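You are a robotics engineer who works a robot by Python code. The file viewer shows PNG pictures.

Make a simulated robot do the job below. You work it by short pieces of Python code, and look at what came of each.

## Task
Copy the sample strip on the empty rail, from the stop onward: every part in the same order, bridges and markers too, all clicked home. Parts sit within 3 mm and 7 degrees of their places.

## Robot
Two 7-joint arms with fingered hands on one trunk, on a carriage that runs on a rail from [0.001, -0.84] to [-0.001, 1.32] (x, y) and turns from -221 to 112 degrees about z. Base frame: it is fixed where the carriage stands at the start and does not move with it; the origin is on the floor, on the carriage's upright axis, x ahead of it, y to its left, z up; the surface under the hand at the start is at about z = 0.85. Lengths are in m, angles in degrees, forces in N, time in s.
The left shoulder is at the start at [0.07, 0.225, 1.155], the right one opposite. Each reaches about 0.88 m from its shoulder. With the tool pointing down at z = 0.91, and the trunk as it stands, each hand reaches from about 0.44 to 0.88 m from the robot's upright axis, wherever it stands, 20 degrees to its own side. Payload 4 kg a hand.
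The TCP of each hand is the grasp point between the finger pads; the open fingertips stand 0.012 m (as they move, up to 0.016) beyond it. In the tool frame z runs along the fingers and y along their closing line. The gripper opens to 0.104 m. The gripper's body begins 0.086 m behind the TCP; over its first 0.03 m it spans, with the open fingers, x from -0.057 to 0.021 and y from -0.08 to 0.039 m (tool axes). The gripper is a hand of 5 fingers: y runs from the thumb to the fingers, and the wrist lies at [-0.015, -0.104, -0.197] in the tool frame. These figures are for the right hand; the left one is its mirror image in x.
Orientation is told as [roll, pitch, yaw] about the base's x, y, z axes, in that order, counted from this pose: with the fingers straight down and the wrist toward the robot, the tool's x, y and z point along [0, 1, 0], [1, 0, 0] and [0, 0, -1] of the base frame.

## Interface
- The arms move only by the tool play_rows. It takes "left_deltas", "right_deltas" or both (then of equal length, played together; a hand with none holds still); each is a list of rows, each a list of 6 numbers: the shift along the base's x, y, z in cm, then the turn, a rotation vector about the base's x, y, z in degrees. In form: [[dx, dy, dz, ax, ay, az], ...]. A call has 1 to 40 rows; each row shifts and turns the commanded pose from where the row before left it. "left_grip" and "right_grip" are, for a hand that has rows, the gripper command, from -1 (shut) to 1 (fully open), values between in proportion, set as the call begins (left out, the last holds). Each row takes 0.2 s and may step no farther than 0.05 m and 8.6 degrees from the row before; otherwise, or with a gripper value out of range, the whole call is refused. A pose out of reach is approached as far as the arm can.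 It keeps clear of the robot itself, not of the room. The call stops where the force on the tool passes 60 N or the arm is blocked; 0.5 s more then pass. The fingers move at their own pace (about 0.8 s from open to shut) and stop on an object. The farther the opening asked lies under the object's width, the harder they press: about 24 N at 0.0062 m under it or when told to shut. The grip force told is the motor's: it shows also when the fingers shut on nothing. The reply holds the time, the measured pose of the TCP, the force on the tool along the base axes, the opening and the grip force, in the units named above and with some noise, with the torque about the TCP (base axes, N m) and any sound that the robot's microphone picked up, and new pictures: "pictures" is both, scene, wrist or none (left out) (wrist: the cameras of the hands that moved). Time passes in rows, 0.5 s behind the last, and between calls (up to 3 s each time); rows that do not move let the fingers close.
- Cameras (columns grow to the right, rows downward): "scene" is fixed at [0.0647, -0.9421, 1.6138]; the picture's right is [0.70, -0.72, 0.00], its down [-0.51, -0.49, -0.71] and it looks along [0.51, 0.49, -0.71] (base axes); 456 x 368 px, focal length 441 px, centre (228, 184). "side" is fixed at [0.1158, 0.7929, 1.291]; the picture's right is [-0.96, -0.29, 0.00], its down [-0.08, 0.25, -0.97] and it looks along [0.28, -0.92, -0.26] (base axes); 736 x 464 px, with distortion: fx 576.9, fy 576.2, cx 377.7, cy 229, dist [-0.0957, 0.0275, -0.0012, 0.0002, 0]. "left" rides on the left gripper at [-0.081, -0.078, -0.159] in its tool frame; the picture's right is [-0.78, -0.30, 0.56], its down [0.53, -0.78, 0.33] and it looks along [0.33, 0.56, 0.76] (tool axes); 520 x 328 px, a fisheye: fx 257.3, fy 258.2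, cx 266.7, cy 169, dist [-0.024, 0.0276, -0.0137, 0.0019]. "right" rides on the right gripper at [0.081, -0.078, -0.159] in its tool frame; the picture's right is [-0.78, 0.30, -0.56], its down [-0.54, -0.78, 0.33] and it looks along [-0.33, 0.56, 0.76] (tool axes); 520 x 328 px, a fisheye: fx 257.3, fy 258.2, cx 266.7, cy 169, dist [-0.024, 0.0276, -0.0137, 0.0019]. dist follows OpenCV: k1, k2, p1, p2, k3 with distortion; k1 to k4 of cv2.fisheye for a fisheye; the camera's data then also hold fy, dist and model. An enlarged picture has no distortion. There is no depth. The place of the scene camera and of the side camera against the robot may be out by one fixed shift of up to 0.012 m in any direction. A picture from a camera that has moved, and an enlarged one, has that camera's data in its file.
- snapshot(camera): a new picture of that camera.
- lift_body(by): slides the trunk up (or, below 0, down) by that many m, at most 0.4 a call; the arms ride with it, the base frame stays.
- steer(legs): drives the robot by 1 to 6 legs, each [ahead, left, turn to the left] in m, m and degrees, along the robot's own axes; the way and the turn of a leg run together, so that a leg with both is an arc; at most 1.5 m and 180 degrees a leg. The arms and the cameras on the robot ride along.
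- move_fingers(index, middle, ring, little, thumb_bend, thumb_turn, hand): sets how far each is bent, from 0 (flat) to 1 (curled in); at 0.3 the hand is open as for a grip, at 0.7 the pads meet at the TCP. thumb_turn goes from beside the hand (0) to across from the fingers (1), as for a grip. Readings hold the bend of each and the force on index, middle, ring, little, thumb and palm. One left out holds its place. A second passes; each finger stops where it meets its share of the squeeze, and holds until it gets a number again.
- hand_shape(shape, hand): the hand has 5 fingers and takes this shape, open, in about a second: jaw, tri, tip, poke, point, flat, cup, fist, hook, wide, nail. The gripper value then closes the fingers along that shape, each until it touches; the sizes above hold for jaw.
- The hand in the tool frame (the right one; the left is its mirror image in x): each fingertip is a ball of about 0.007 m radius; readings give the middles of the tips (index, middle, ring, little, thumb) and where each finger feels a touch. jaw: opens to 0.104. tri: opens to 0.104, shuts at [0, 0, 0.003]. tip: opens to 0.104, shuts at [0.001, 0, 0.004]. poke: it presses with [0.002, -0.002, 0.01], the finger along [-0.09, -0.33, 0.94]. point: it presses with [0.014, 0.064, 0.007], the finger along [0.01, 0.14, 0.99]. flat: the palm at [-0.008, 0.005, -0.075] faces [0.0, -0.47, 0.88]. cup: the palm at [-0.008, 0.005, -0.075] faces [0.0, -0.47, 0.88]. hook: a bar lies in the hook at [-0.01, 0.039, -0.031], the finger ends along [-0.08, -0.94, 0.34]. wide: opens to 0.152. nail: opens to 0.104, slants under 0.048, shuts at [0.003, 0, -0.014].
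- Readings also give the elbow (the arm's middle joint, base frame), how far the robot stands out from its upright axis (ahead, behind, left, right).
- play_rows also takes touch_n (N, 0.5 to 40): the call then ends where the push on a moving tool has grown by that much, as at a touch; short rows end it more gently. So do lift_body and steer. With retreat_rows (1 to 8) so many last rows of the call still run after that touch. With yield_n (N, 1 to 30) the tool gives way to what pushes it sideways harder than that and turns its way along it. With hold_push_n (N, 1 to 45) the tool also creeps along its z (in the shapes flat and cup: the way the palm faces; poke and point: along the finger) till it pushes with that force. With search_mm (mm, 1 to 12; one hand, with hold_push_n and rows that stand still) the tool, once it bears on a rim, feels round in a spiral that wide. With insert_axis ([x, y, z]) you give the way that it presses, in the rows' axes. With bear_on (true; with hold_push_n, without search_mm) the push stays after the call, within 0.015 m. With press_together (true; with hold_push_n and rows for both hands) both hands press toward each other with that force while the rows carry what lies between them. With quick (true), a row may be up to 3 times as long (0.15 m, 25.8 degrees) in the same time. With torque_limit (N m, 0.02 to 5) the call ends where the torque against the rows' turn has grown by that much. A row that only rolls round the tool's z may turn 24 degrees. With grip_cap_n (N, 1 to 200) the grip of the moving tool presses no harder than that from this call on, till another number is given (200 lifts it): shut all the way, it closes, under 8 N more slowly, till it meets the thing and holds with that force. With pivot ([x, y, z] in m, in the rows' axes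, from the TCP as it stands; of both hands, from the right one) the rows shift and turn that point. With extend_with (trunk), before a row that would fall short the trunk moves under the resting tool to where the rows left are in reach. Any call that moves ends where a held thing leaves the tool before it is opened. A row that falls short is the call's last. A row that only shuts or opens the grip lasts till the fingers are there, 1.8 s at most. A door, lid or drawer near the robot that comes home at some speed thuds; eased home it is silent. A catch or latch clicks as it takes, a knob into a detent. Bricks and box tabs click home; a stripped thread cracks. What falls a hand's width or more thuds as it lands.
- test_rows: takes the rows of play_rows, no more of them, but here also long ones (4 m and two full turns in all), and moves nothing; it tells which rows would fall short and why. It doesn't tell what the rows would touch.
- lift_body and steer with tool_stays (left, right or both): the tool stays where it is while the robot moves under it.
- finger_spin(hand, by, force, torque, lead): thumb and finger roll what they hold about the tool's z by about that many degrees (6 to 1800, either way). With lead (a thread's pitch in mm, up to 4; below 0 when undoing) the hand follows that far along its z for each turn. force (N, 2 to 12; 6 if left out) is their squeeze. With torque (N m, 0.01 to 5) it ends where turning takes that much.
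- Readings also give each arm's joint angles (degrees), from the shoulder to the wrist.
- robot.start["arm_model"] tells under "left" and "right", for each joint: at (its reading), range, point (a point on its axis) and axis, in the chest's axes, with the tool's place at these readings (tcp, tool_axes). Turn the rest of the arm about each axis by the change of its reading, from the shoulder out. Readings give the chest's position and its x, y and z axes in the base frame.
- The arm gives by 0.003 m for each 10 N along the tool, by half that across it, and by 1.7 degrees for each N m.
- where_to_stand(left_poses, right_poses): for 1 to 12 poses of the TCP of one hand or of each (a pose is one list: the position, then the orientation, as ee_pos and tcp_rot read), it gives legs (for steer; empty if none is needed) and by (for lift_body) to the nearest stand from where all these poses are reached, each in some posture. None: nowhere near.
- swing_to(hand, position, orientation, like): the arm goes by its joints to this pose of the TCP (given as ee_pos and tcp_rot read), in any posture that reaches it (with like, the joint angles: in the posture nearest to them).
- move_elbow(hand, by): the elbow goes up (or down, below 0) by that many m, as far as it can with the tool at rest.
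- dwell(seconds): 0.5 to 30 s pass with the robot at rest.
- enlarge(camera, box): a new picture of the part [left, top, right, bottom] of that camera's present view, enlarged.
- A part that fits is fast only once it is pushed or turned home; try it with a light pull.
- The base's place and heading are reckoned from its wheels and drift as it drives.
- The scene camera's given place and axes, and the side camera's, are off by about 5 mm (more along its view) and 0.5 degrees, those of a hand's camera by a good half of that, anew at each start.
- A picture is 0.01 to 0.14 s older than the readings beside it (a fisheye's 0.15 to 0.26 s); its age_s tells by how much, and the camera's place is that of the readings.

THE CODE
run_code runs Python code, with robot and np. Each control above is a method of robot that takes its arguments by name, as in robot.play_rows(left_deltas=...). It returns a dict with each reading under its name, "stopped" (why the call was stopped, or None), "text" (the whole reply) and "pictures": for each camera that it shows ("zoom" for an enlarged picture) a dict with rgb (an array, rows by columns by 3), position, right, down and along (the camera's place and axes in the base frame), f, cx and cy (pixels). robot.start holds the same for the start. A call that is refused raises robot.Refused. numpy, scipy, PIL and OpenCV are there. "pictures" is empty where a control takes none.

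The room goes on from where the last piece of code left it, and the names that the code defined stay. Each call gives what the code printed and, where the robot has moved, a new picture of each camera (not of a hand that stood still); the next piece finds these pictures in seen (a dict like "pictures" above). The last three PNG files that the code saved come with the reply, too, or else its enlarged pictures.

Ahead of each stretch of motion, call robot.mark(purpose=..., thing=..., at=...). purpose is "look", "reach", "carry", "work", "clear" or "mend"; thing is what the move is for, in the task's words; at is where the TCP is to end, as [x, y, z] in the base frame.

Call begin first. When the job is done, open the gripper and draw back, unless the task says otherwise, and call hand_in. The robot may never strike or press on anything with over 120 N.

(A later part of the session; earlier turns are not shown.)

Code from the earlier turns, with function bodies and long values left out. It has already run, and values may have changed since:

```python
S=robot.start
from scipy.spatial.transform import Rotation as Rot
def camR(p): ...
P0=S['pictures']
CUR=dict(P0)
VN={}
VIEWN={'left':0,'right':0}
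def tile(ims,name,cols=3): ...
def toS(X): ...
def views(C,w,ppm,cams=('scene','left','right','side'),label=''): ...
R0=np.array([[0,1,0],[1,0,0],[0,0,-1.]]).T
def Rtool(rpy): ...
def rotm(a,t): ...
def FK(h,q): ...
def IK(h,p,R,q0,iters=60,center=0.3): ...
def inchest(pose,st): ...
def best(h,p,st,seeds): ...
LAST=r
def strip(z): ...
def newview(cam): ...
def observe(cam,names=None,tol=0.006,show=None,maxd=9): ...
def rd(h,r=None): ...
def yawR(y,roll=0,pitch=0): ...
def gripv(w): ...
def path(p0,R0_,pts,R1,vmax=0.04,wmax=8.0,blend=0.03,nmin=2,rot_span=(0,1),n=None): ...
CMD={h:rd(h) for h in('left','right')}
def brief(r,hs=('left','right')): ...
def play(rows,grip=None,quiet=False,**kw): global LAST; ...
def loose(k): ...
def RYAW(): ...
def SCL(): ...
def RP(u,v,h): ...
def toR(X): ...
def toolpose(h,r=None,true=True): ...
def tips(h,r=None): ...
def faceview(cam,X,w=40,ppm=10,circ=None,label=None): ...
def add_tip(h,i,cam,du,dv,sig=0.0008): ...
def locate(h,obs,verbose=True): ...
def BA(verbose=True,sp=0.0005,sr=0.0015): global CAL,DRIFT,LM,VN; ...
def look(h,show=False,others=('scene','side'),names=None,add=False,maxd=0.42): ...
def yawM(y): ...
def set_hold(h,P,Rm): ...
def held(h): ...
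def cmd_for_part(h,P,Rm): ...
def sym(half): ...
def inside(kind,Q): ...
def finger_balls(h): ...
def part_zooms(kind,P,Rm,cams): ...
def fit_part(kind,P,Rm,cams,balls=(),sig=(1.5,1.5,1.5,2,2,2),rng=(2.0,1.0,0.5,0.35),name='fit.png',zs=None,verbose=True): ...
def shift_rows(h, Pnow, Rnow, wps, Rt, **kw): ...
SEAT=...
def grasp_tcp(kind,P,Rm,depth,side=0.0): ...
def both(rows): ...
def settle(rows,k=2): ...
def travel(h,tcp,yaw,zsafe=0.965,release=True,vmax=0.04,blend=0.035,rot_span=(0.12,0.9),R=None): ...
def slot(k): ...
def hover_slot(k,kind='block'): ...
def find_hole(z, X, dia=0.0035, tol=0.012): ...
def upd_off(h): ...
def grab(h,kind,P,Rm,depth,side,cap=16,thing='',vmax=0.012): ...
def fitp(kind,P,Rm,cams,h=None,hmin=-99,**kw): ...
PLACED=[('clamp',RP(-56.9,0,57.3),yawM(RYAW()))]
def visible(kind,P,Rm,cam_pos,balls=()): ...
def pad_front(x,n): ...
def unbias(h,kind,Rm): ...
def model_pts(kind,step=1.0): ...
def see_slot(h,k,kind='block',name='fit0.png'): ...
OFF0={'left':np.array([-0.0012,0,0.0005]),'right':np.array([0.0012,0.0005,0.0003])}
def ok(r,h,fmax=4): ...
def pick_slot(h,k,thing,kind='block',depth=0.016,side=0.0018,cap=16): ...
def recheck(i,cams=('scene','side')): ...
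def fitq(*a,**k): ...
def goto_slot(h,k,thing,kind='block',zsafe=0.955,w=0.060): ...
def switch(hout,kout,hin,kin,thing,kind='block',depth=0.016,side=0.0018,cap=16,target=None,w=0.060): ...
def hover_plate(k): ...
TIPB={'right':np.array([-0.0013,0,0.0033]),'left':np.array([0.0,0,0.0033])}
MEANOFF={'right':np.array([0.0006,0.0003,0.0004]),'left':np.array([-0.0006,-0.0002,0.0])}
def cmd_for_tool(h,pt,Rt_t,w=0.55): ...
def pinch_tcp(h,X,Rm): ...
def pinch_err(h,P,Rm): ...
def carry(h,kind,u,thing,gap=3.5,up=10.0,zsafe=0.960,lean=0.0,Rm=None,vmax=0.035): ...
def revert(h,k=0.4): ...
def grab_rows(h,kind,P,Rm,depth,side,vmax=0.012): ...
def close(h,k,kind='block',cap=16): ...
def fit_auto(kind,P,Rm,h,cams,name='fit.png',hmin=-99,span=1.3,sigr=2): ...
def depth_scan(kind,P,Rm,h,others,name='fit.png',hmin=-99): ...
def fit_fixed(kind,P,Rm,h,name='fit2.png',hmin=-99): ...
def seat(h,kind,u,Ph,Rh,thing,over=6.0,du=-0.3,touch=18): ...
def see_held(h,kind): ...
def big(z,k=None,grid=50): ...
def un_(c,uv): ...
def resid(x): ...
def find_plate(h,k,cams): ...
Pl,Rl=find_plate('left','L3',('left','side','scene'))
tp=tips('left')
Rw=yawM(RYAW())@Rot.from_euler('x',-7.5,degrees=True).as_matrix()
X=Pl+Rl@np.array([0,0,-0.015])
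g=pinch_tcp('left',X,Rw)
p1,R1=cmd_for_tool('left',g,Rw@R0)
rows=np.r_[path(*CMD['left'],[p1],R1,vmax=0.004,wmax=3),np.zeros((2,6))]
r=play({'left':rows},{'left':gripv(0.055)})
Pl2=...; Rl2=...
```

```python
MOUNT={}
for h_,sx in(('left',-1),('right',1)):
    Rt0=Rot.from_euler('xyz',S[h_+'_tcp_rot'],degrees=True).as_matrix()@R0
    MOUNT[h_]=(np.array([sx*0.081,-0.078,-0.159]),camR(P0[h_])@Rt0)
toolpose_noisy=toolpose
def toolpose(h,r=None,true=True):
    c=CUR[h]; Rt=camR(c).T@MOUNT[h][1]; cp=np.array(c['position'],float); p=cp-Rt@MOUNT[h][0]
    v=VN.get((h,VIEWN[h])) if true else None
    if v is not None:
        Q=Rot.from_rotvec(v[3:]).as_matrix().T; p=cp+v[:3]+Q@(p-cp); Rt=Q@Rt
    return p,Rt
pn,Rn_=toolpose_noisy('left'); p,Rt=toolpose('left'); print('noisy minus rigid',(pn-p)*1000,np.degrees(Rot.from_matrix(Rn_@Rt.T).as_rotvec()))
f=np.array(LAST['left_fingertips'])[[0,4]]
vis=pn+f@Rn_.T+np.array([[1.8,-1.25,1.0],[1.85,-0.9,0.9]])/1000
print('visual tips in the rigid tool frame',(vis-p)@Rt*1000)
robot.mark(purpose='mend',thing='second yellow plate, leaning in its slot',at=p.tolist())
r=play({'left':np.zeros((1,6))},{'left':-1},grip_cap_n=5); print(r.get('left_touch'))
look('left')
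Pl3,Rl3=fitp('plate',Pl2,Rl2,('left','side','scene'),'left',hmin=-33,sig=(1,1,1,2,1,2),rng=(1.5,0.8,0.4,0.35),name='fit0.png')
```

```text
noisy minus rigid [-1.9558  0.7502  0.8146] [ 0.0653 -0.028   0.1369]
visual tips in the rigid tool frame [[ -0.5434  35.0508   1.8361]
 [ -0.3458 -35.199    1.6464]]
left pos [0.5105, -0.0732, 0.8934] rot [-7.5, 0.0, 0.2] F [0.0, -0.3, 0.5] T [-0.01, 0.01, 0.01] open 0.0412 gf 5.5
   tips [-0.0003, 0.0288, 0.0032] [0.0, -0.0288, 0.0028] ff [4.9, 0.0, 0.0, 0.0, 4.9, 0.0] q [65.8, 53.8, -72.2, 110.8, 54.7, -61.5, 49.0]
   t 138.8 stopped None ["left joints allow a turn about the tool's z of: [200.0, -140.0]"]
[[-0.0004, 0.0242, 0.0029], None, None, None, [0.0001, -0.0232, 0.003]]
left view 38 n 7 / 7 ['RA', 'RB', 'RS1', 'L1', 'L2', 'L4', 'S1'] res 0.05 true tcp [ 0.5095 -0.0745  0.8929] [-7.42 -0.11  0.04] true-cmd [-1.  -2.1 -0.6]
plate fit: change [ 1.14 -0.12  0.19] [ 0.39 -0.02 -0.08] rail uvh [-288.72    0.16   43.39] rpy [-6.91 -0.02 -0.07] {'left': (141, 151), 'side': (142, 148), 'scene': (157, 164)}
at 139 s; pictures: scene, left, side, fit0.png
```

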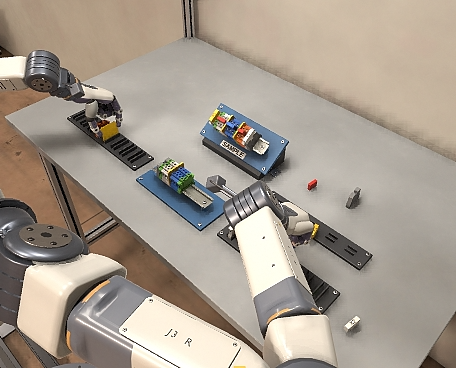

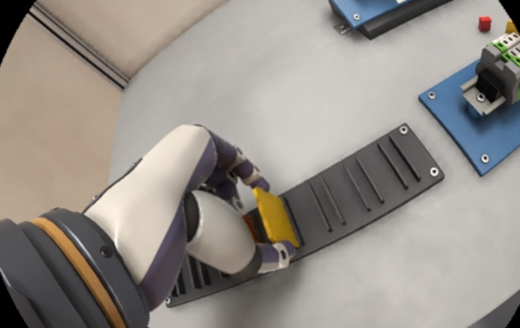

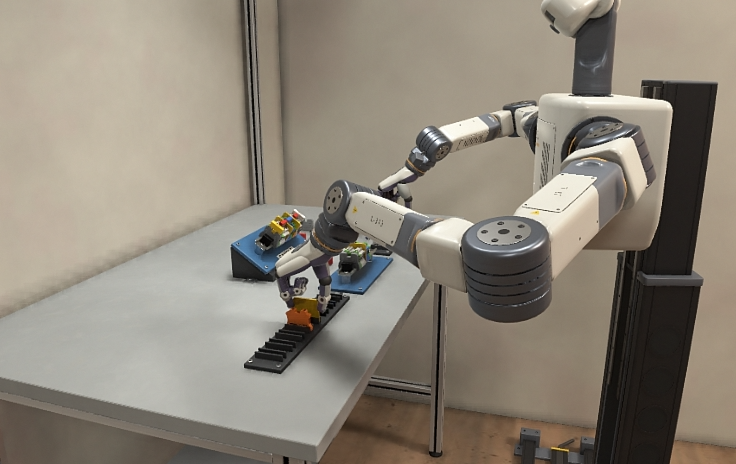

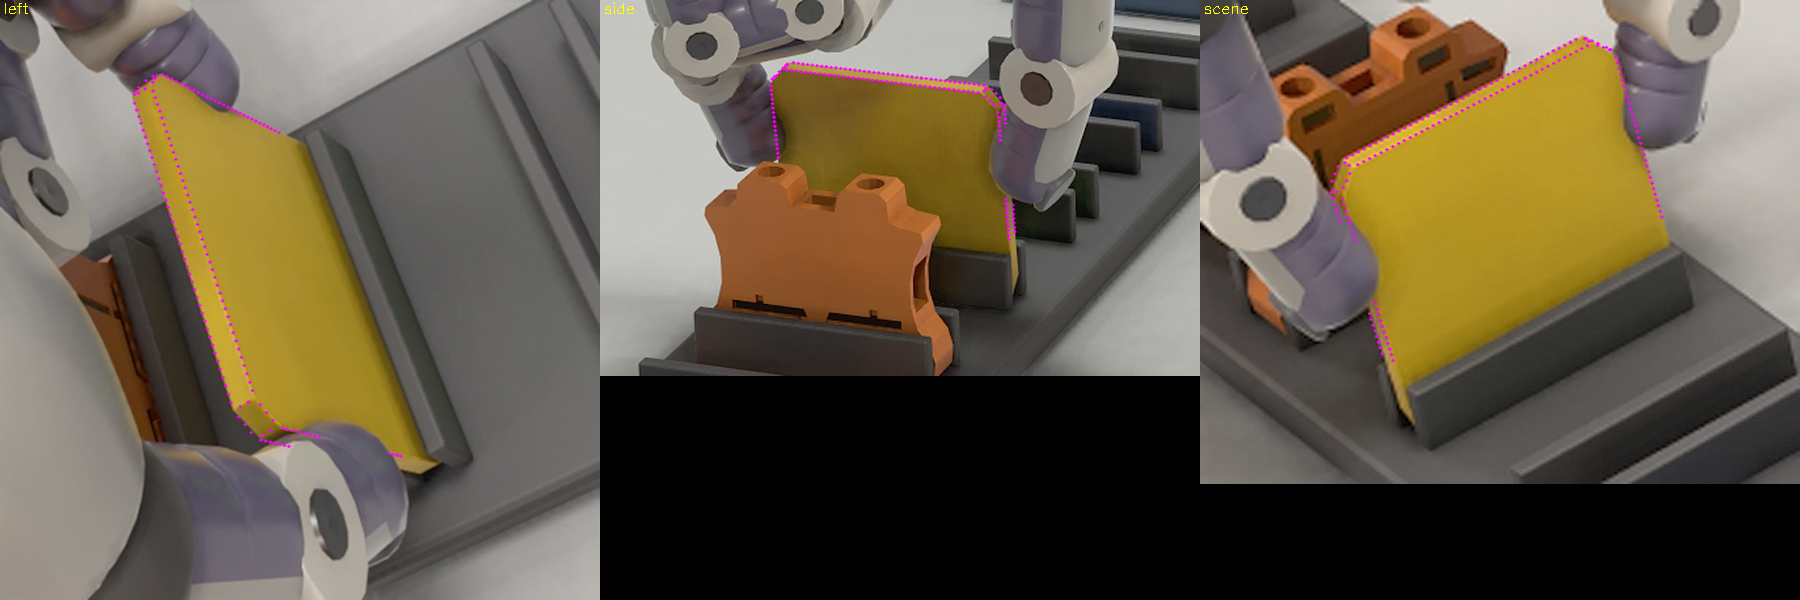

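```python
TIPB['left']=np.array([-0.0005,0,0.002]); MEANOFF['left']=np.array([-0.001,-0.0018,-0.0005])
if PLACED[-1][0]=='block' and toR(PLACED[-1][1])[0]<-200: PLACED.pop()
print(pinch_err('left',Pl3,Rl3))
robot.mark(purpose='reach',thing='second yellow plate',at=toolpose('left')[0].tolist())
r=play({'left':np.zeros((1,6))},{'left':-1},grip_cap_n=13); print(r.get('left_touch'))
assert min(r['left_finger forces'][0],r['left_finger forces'][4])>8 and r['left_opening']>0.036
look('left')
Pl3,Rl3=fitp('plate',Pl3,Rl3,('left','side','scene'),'left',hmin=-33,sig=(1,1,1,2,1,2),rng=(1.5,0.8,0.4,0.35),name=None)
set_hold('left',Pl3,Rl3)
r=carry('left','plate',SEAT[10][1],'second yellow plate',gap=5,zsafe=0.976,lean=0.12); ok(r,'left')
Ph,Rh=see_held('left','plate')
```

```text
[ -0.3225   0.2156 -15.0436]
left pos [0.5106, -0.0732, 0.8934] rot [-7.5, 0.0, 0.2] F [0.0, 0.0, 0.3] T [0.01, -0.01, -0.02] open 0.0398 gf 13.3
   tips [0.0003, 0.0281, 0.0035] [0.0, -0.0288, 0.0028] ff [12.3, 0.0, 0.0, 0.1, 12.2, 0.0] q [65.8, 53.8, -72.2, 110.8, 54.7, -61.5, 49.0]
   t 139.5 stopped None ["left joints allow a turn about the tool's z of: [200.0, -140.0]"]
[[0.0001, 0.0245, 0.0034], None, None, None, [-0.0005, -0.0227, 0.0032]]
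left view 39 n 7 / 7 ['RA', 'RB', 'RS1', 'L1', 'L2', 'L4', 'S1'] res 0.04 true tcp [ 0.5095 -0.0745  0.8929] [-7.42 -0.11  0.05] true-cmd [-1.1 -2.1 -0.6]
plate fit: change [-0.08  0.36  0.25] [-0.85 -0.06  0.  ] rail uvh [-289.11    0.08   43.59] rpy [-7.76 -0.08 -0.06] {'left': (136, 155), 'side': (141, 164), 'scene': (159, 174)}
left pos [0.5134, -0.3871, 0.9262] rot [0.4, -0.1, 0.3] F [0.4, -0.2, 0.3] T [-0.02, 0.02, 0.03] open 0.0397 gf 12.6
   tips [0.0003, 0.0281, 0.0035] [0.0, -0.0288, 0.0028] ff [12.2, 0.1, 0.0, 0.0, 12.3, 0.0] q [78.6, 3.4, -84.5, 99.5, 42.7, -90.9, 79.6]
   t 143.5 stopped None ["left joints allow a turn about the tool's z of: [160.0, -80.0]"]
left view 40 n 13 / 13 ['RA', 'RC', 'RD', 'RS2', 'Q1', 'Q2', 'L1', 'L2', 'F1', 'F2', 'S3', 'S4', 'S6'] res 0.03 true tcp [ 0.5129 -0.3887  0.9264] [ 0.48 -0.17  0.22] true-cmd [ 1.5 -2.  -0.3]
expected [28.67  2.49 77.37]
one camera:  uvh [28.74  2.35 77.37] rpy [ 0.73 -0.07  0.31] {'left': (214, 234)} 0.91
plate fit: change [ 0.01 -0.   -0.  ] [0.   0.04 0.01] rail uvh [28.75  2.36 77.37] rpy [ 0.73 -0.03  0.32] {'left': (213, 232)}
plate fit: change [-0.04  0.05 -0.06] [-0.07 -0.06 -0.03] rail uvh [28.09  2.08 76.92] rpy [ 0.52 -0.07  0.27] {'scene': (219, 239), 'side': (157, 183)}
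fixed cameras [0.852112676056338]
at 144 s; pictures: scene, left, side, fit.png, fit2.png
```

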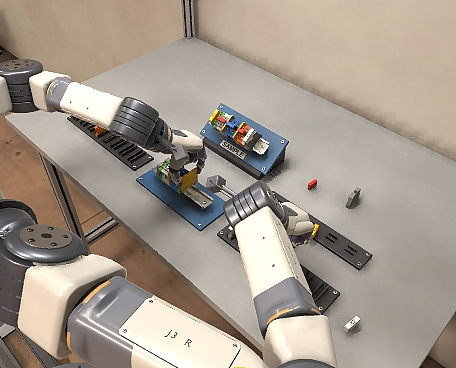

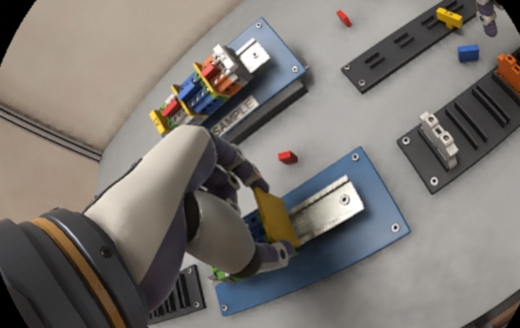

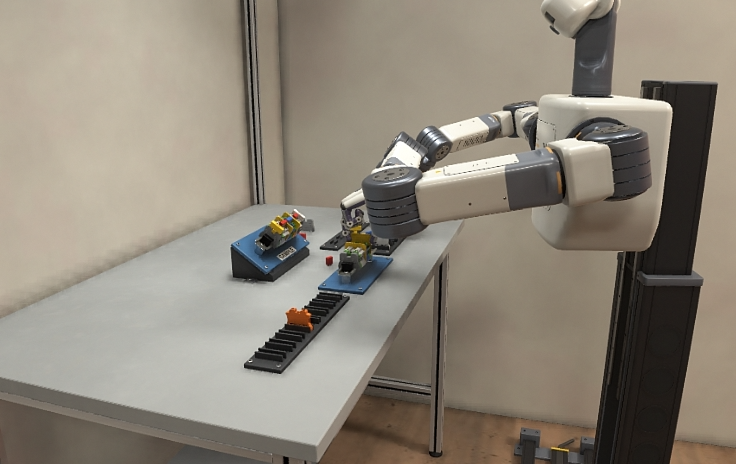

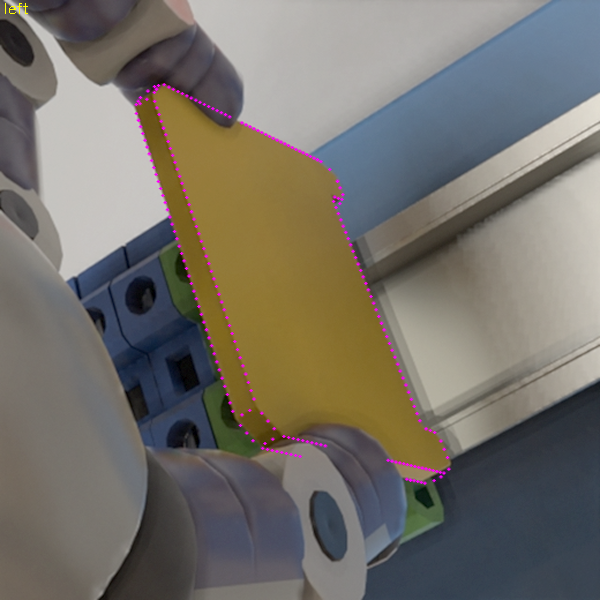

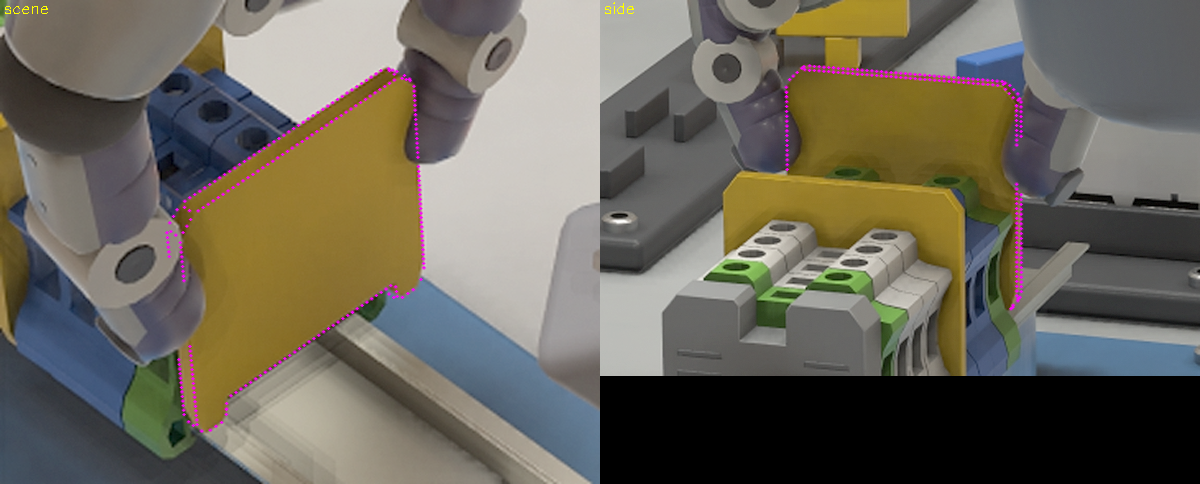

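```python
def cmd_for_tool(h,pt,Rt_t,w=1.0):
    p,Rt=toolpose(h); return CMD[h][0]+(pt-p),Rot.from_matrix(Rt_t@Rt.T)*CMD[h][1]
snap,_=seat('left','plate',SEAT[10][1],Ph,Rh,'the second yellow plate',du=0.0)
```

```text
left pos [0.5112, -0.3826, 0.9149] rot [-0.3, -0.6, -0.2] F [0.9, 0.5, 8.2] T [0.01, -0.01, 0.02] open 0.0397 gf 13.3
   tips [0.001, 0.0276, 0.0034] [0.0017, -0.0288, 0.0037] ff [13.4, 0.0, 0.0, 0.1, 12.7, 0.0] q [77.0, 4.7, -85.2, 100.6, 41.1, -89.3, 79.8]
   t 145.3 stopped None ["left joints allow a turn about the tool's z of: [170.0, -90.0]", 'heard: snap']
left view 41 n 13 / 13 ['RA', 'RC', 'RD', 'RS2', 'Q1', 'Q2', 'L1', 'L2', 'F1', 'F2', 'S3', 'S4', 'S6'] res 0.03 true tcp [ 0.5101 -0.3842  0.9148] [-0.3  -0.45 -0.28] true-cmd [ 0.8 -1.9  3.8]
one camera:  uvh [23.65  0.02 67.1 ] rpy [ 0.09 -0.02 -0.17] {'left': (223, 252)} 0.88
plate fit: change [-0.04 -0.12  0.2 ] [ 0.09  0.04 -0.04] rail uvh [23.78 -0.02 67.3 ] rpy [ 0.18  0.02 -0.21] {'left': (221, 250), 'scene': (235, 258), 'side': (152, 163)}
SNAP True
at 145 s; pictures: scene, left, side, fit_seat.png
```

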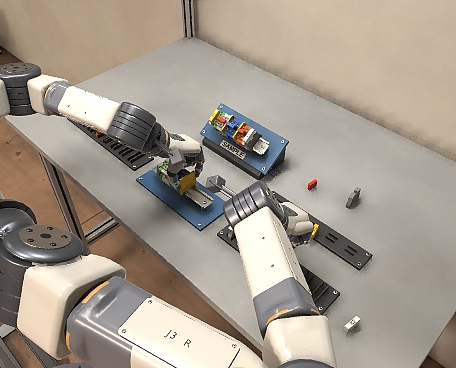

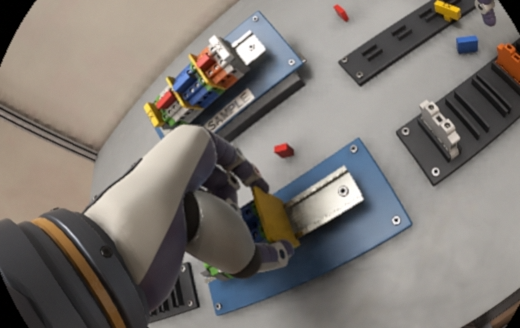

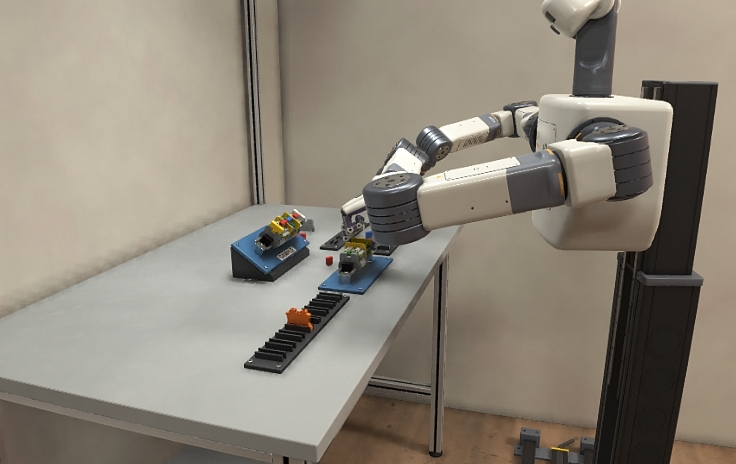

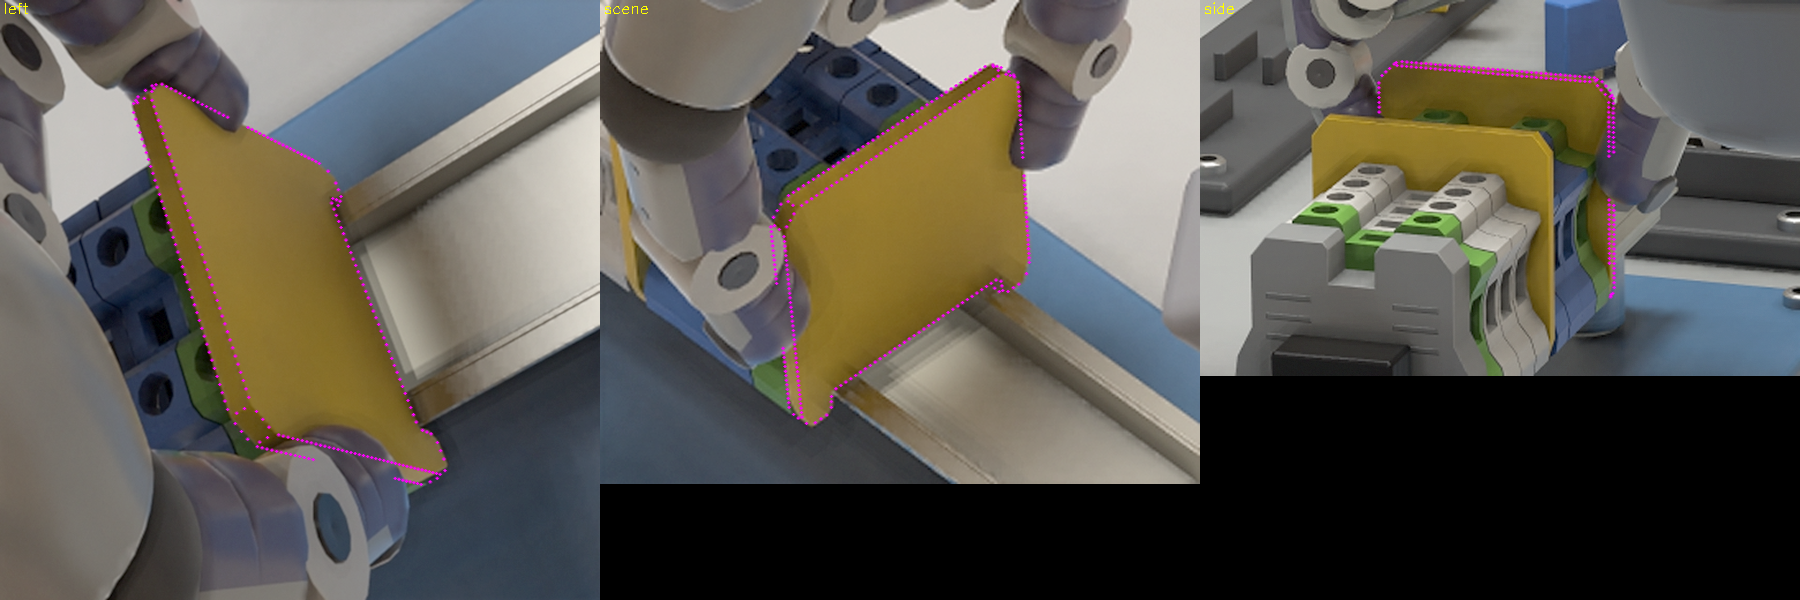

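```python
OFF0['left']=np.array([-0.001,-0.002,-0.0005])
goto_slot('left','L4','orange block',zsafe=0.957)
pick_slot('left','L4','orange block',side=0.003,cap=15)
r=carry('left','block',SEAT[11][1],'orange block',gap=4,zsafe=0.970); ok(r,'left')
Ph,Rh=see_held('left','block')
```

```text
left view 42 n 7 / 7 ['RA', 'RB', 'RS1', 'L1', 'L2', 'L4', 'S1'] res 0.05 true tcp [ 0.509  -0.0443  0.9148] [0.12 0.08 0.1 ] true-cmd [-1.6 -1.8  1.2]
block fit: change [ 0.03 -0.   -0.  ] [-0.28  0.28  0.19] rail uvh [-319.83    0.03   35.23] rpy [-0.28  0.28  0.19] {'left': (278, 284)}
left pos [0.511, -0.0434, 0.883] rot [0.1, 0.0, 0.2] F [0.3, 0.5, 0.0] T [0.0, 0.04, 0.05] open 0.0351 gf 15.6
   tips [0.0002, 0.0234, 0.003] [-0.0002, -0.0268, 0.0035] ff [12.3, 0.0, 0.0, 0.0, 12.3, 0.1] q [69.5, 54.6, -77.8, 110.2, 50.8, -63.1, 48.1]
   t 151.5 stopped None ["left joints allow a turn about the tool's z of: [200.0, -130.0]"]
[[0.0001, 0.0183, 0.0043], None, None, None, [0.0002, -0.022, 0.0036]]
left view 43 n 5 / 5 ['RB', 'RS1', 'L1', 'L2', 'L4'] res 0.04 true tcp [ 0.5099 -0.0451  0.8823] [ 0.18 -0.05  0.15] true-cmd [-1.4 -1.7 -0.3]
one camera:  uvh [-319.94   -1.84   35.23] rpy [-0.15 -0.02 -0.09] {'left': (252, 270)} 0.93
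block fit: change [-0.01  0.   -0.  ] [-0.1   0.05  0.01] rail uvh [-319.94   -1.86   35.23] rpy [-0.25  0.02 -0.07] {'left': (246, 262)}
pinch centre in the part [  2.1  -2.9 -17.5]
left pos [0.5139, -0.3954, 0.9155] rot [0.6, -0.2, 0.1] F [-0.3, 0.7, -0.2] T [0.01, -0.02, 0.03] open 0.0335 gf 15.3
   tips [-0.0007, 0.0219, 0.0047] [-0.0009, -0.0266, 0.0029] ff [14.1, 0.0, 0.0, 0.0, 14.1, 0.1] q [78.3, 1.9, -85.7, 97.8, 42.0, -89.9, 80.2]
   t 155.7 stopped None ["left joints allow a turn about the tool's z of: [160.0, -80.0]"]
left view 44 n 13 / 13 ['RA', 'RC', 'RD', 'RS2', 'Q1', 'Q2', 'L1', 'L2', 'F1', 'F2', 'S3', 'S4', 'S6'] res 0.12 true tcp [ 0.5148 -0.3972  0.9156] [ 0.55 -0.23  0.17] true-cmd [ 0.6 -2.2 -0.5]
expected [34.21  1.96 68.74]
one camera:  uvh [34.53  2.75 68.74] rpy [-0.53  0.37  0.04] {'left': (292, 318)} 0.92
block fit: change [ 0.02 -0.   -0.  ] [-0.03 -0.04 -0.01] rail uvh [34.54  2.76 68.74] rpy [-0.56  0.33  0.02] {'left': (295, 328)}
block fit: change [-0.02 -0.    0.01] [ 0.01 -0.   -0.01] rail uvh [34.75  2.42 68.98] rpy [-0.42  0.43 -0.01] {'scene': (310, 339), 'side': (158, 173)}
fixed cameras [0.9131313131313131]
at 156 s; pictures: scene, left, side, fit0.png, fit.png, fit2.png
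```

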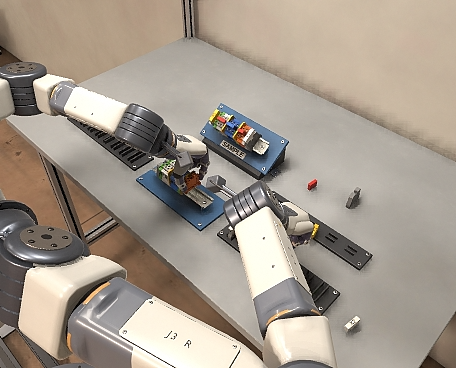

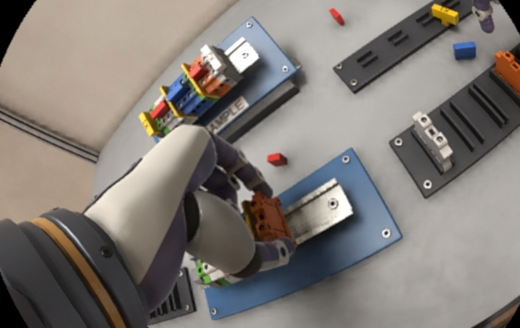

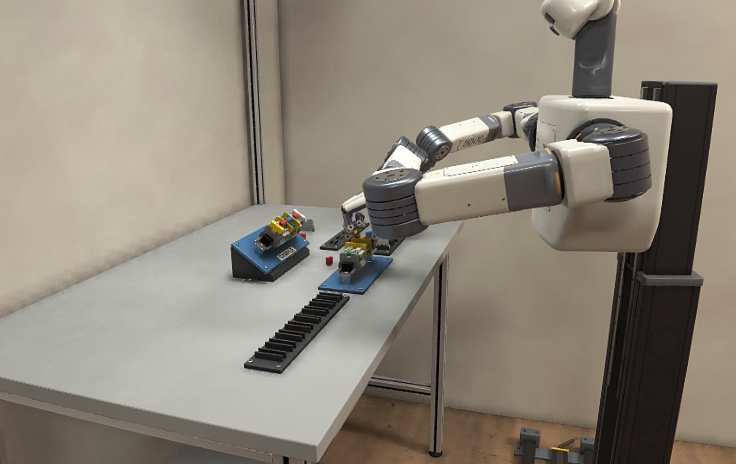

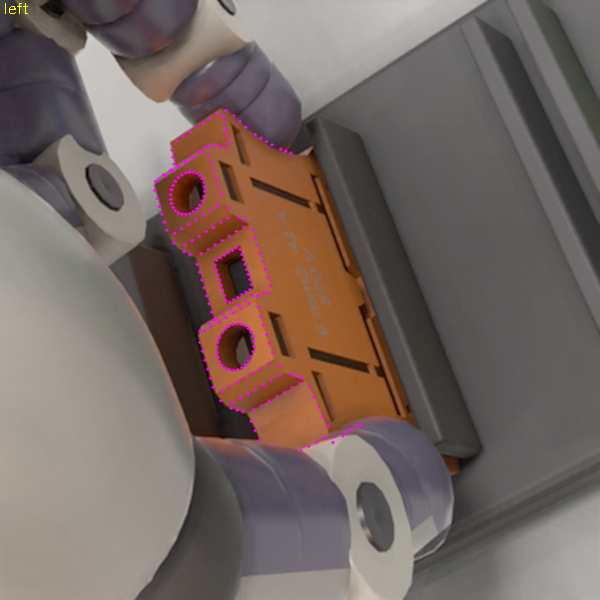

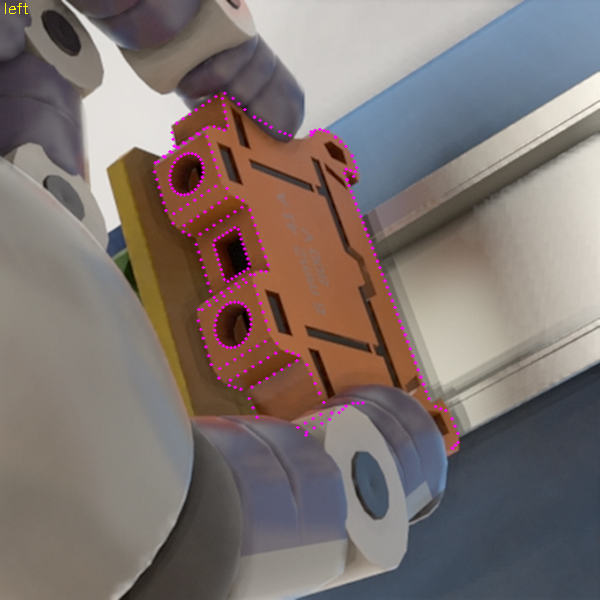

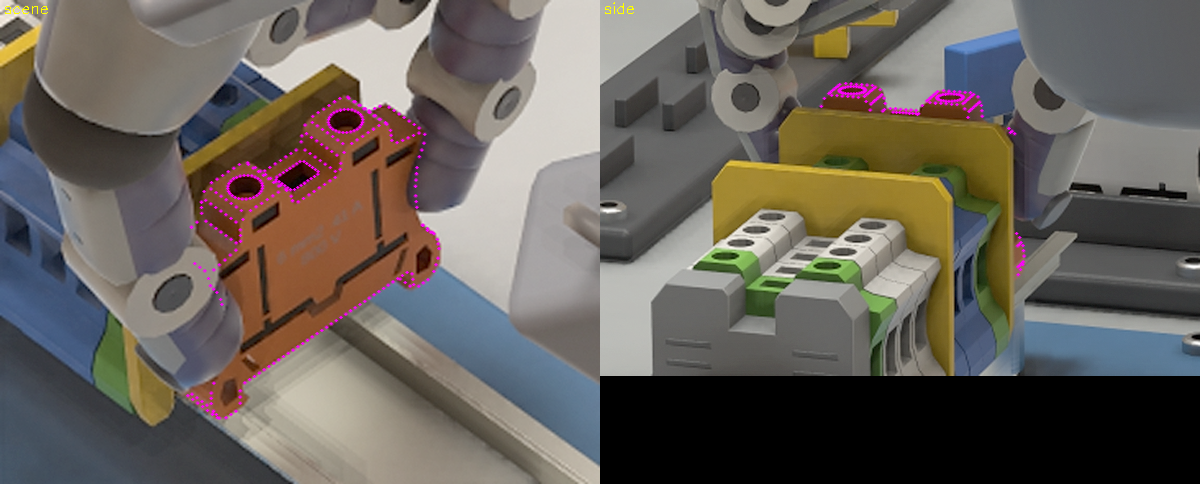

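```python
snap,_=seat('left','block',SEAT[11][1],Ph,Rh,'the orange block',du=0.1)
```

```text
left pos [0.5122, -0.3913, 0.9055] rot [0.6, -0.8, 0.2] F [-0.3, 0.0, 9.6] T [-0.01, 0.06, 0.03] open 0.0334 gf 15.3
   tips [-0.0007, 0.0219, 0.0047] [-0.0009, -0.0266, 0.0029] ff [14.9, 0.3, 0.0, 0.0, 14.9, 0.1] q [77.7, 2.8, -87.4, 98.7, 40.7, -88.8, 81.3]
   t 157.5 stopped None ["left joints allow a turn about the tool's z of: [160.0, -80.0]", 'heard: snap']
left view 45 n 12 / 13 ['RA', 'RC', 'RD', 'RS2', 'Q1', 'Q2', 'L1', 'F1', 'F2', 'S3', 'S4', 'S6'] res 0.10 true tcp [ 0.5122 -0.3922  0.9046] [ 0.7  -0.85  0.15] true-cmd [ 0.4 -2.3  4.6]
one camera:  uvh [29.67  0.14 58.9 ] rpy [-0.01  0.03  0.01] {'left': (287, 326)} 0.88
block fit: change [ 0.03 -0.03  0.01] [0.1  0.09 0.07] rail uvh [29.7   0.17 58.91] rpy [0.09 0.12 0.08] {'left': (283, 324), 'scene': (301, 336)}
SNAP True
at 158 s; pictures: scene, left, side, fit_seat.png
```

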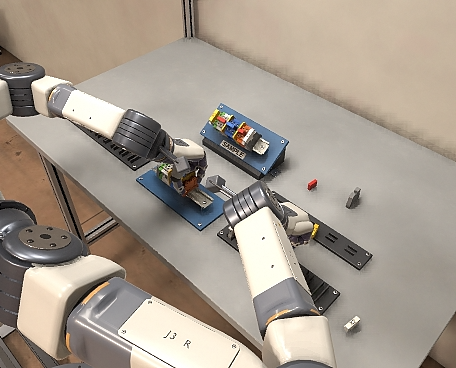

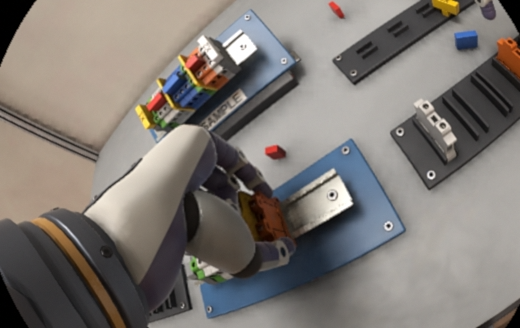

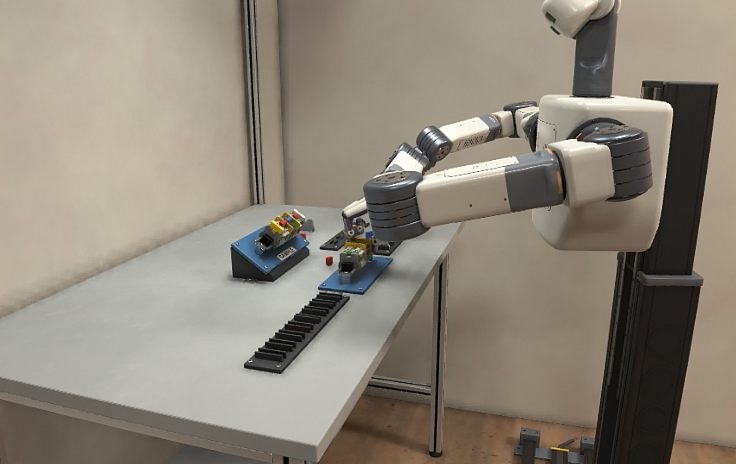

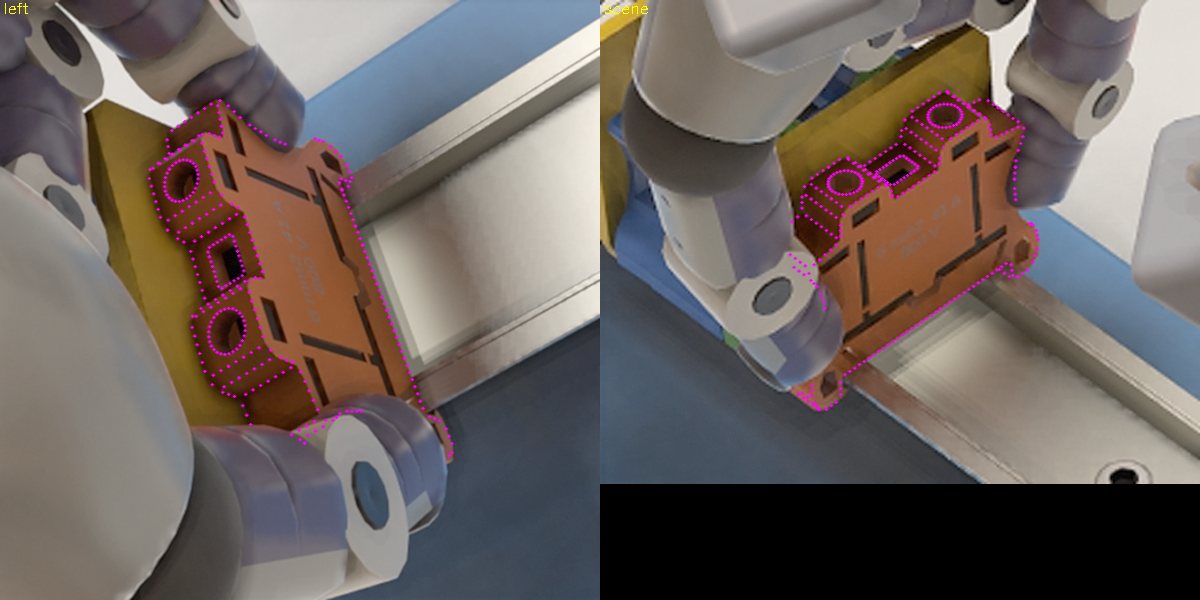

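```python
TIPB['right']=np.array([-0.0004,0,0.0022])
Pg,Rg=see_slot('right','Q3','block',name=None); assert np.linalg.norm(Pg-slot('Q3')[0])<0.002
ri,g=grab_rows('right','block',Pg,yawM(RYAW()),0.016,0.002)
p0=CMD['left'][0]+[0,0,0.003]; park=np.array([0.50,-0.08,1.06])
ro=np.r_[[[0,0,0.3,0,0,0]],path(p0,CMD['left'][1],[[p0[0],p0[1],0.985],park],yawR(0),blend=0.04)]
robot.mark(purpose='reach',thing='second orange block',at=g.tolist())
r=play({'right':pad_front(ri,len(ro)),'left':ro},{'left':gripv(0.060)},quiet=True); ok(r,'right'); ok(r,'left')
r=close('right','Q3','block',16); assert r['right_opening']>0.028
r=carry('right','block',SEAT[12][1],'second orange block',gap=4,zsafe=0.955); ok(r,'right')
Ph,Rh=see_held('right','block')
g=look('left',others=(),maxd=0.6)
_=fitp('block',Ph,Rh,('left',),'right',sig=(.01,)*6,name='fit2.png',verbose=False)
```

```text
right view 24 n 9 / 9 ['RC', 'RD', 'RS2', 'Q1', 'Q4', 'Q2', 'F1', 'F2', 'S4'] res 0.03 true tcp [ 0.5101 -0.6476  0.9131] [ 0.21 -0.02  0.1 ] true-cmd [-0.1  0.4  0.4]
block fit: change [ 0.03 -0.2  -0.  ] [ 0.26  0.25 -0.18] rail uvh [286.67   0.03  35.23] rpy [ 0.26  0.25 -0.18] {'right': (278, 284)}
right pos [0.512, -0.6469, 0.8837] rot [0.2, 0.0, 0.3] F [-1.0, 0.5, -0.3] T [0.02, 0.0, 0.02] open 0.032 gf 15.8
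   tips [0.0, 0.0219, 0.0042] [-0.0008, -0.0278, 0.0035] ff [15.4, 0.1, 0.0, 0.1, 15.3, 0.0] q [57.5, 91.4, -72.6, 131.2, 46.2, -59.2, 66.8]
   t 162.9 stopped None ["right joints allow a turn about the tool's z of: [110.0, -220.0]"]
[[0.0, 0.0175, 0.0042], None, None, None, [0.0004, -0.0225, 0.0024]]
right view 25 n 8 / 8 ['RC', 'RD', 'RS2', 'Q1', 'Q4', 'Q2', 'F1', 'F2'] res 0.04 true tcp [ 0.5122 -0.6472  0.8838] [0.23 0.04 0.09] true-cmd [0.6 0.7 0.2]
one camera:  uvh [286.51   0.1   35.23] rpy [ 0.03  0.33 -0.07] {'right': (260, 283)} 0.92
block fit: change [ 0. -0. -0.] [ 0.05  0.05 -0.03] rail uvh [286.51   0.1   35.23] rpy [ 0.07  0.38 -0.1 ] {'right': (260, 282)}
pinch centre in the part [  0.8  -1.9 -16.1]
right pos [0.5116, -0.4042, 0.9174] rot [-0.3, -0.4, 0.3] F [-0.3, 0.2, -0.7] T [-0.01, 0.04, -0.01] open 0.0321 gf 16.0
   tips [0.0, 0.0219, 0.0042] [-0.0008, -0.0278, 0.0035] ff [15.2, 0.1, 0.1, 0.0, 15.2, 0.0] q [68.0, 43.4, -72.7, 127.4, 40.3, -100.8, 85.7]
   t 166.0 stopped None ["right joints allow a turn about the tool's z of: [80.0, -250.0]"]
right view 26 n 13 / 13 ['RA', 'RB', 'RC', 'RD', 'RS2', 'RS1', 'Q1', 'L1', 'L2', 'S1', 'S3', 'S4', 'S6'] res 0.19 true tcp [ 0.5113 -0.4048  0.9173] [-0.16 -0.34  0.12] true-cmd [0.5 0.5 0.2]
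expected [42.64 -0.12 68.9 ]
one camera:  uvh [42.49 -0.33 68.9 ] rpy [-0.54  0.21  0.08] {'right': (280, 305)} 0.92
block fit: change [-0.    0.01  0.  ] [-0.08  0.01 -0.01] rail uvh [42.48 -0.33 68.9 ] rpy [-0.62  0.22  0.07] {'right': (282, 305)}
depth scan {'side': [0.27, 0.21, 0.16, 0.29, 0.27, 0.36, 0.63, 0.68, 0.63, 0.35, 0.28, 0.25, 0.19, 0.17, 0.1, 0.12, 0.09], 'scene': [0.05, 0.05, 0.05, 0.05, 0.05, 0.04, 0.05, 0.07, 0.07, 0.08, 0.04, 0.05, 0.04, 0.03, 0.02, 0.02, 0.01]}
block fit: change [-0.07  0.03  0.13] [ 0.11 -0.43  0.28] rail uvh [42.79 -0.08 68.42] rpy [-0.51 -0.21  0.35] {'right': (273, 305), 'side': (243, 273)}
left view 46 n 11 / 11 ['RA', 'RB', 'RC', 'RS1', 'L1', 'L2', 'L4', 'F2', 'S1', 'S2', 'S4'] res 0.08 true tcp [ 0.4997 -0.0815  1.0594] [ 0.16 -0.05  0.07] true-cmd [-0.3 -1.5 -0.6]
at 166 s; pictures: scene, right, left, side, fit0.png, fit.png, fit2.png
```

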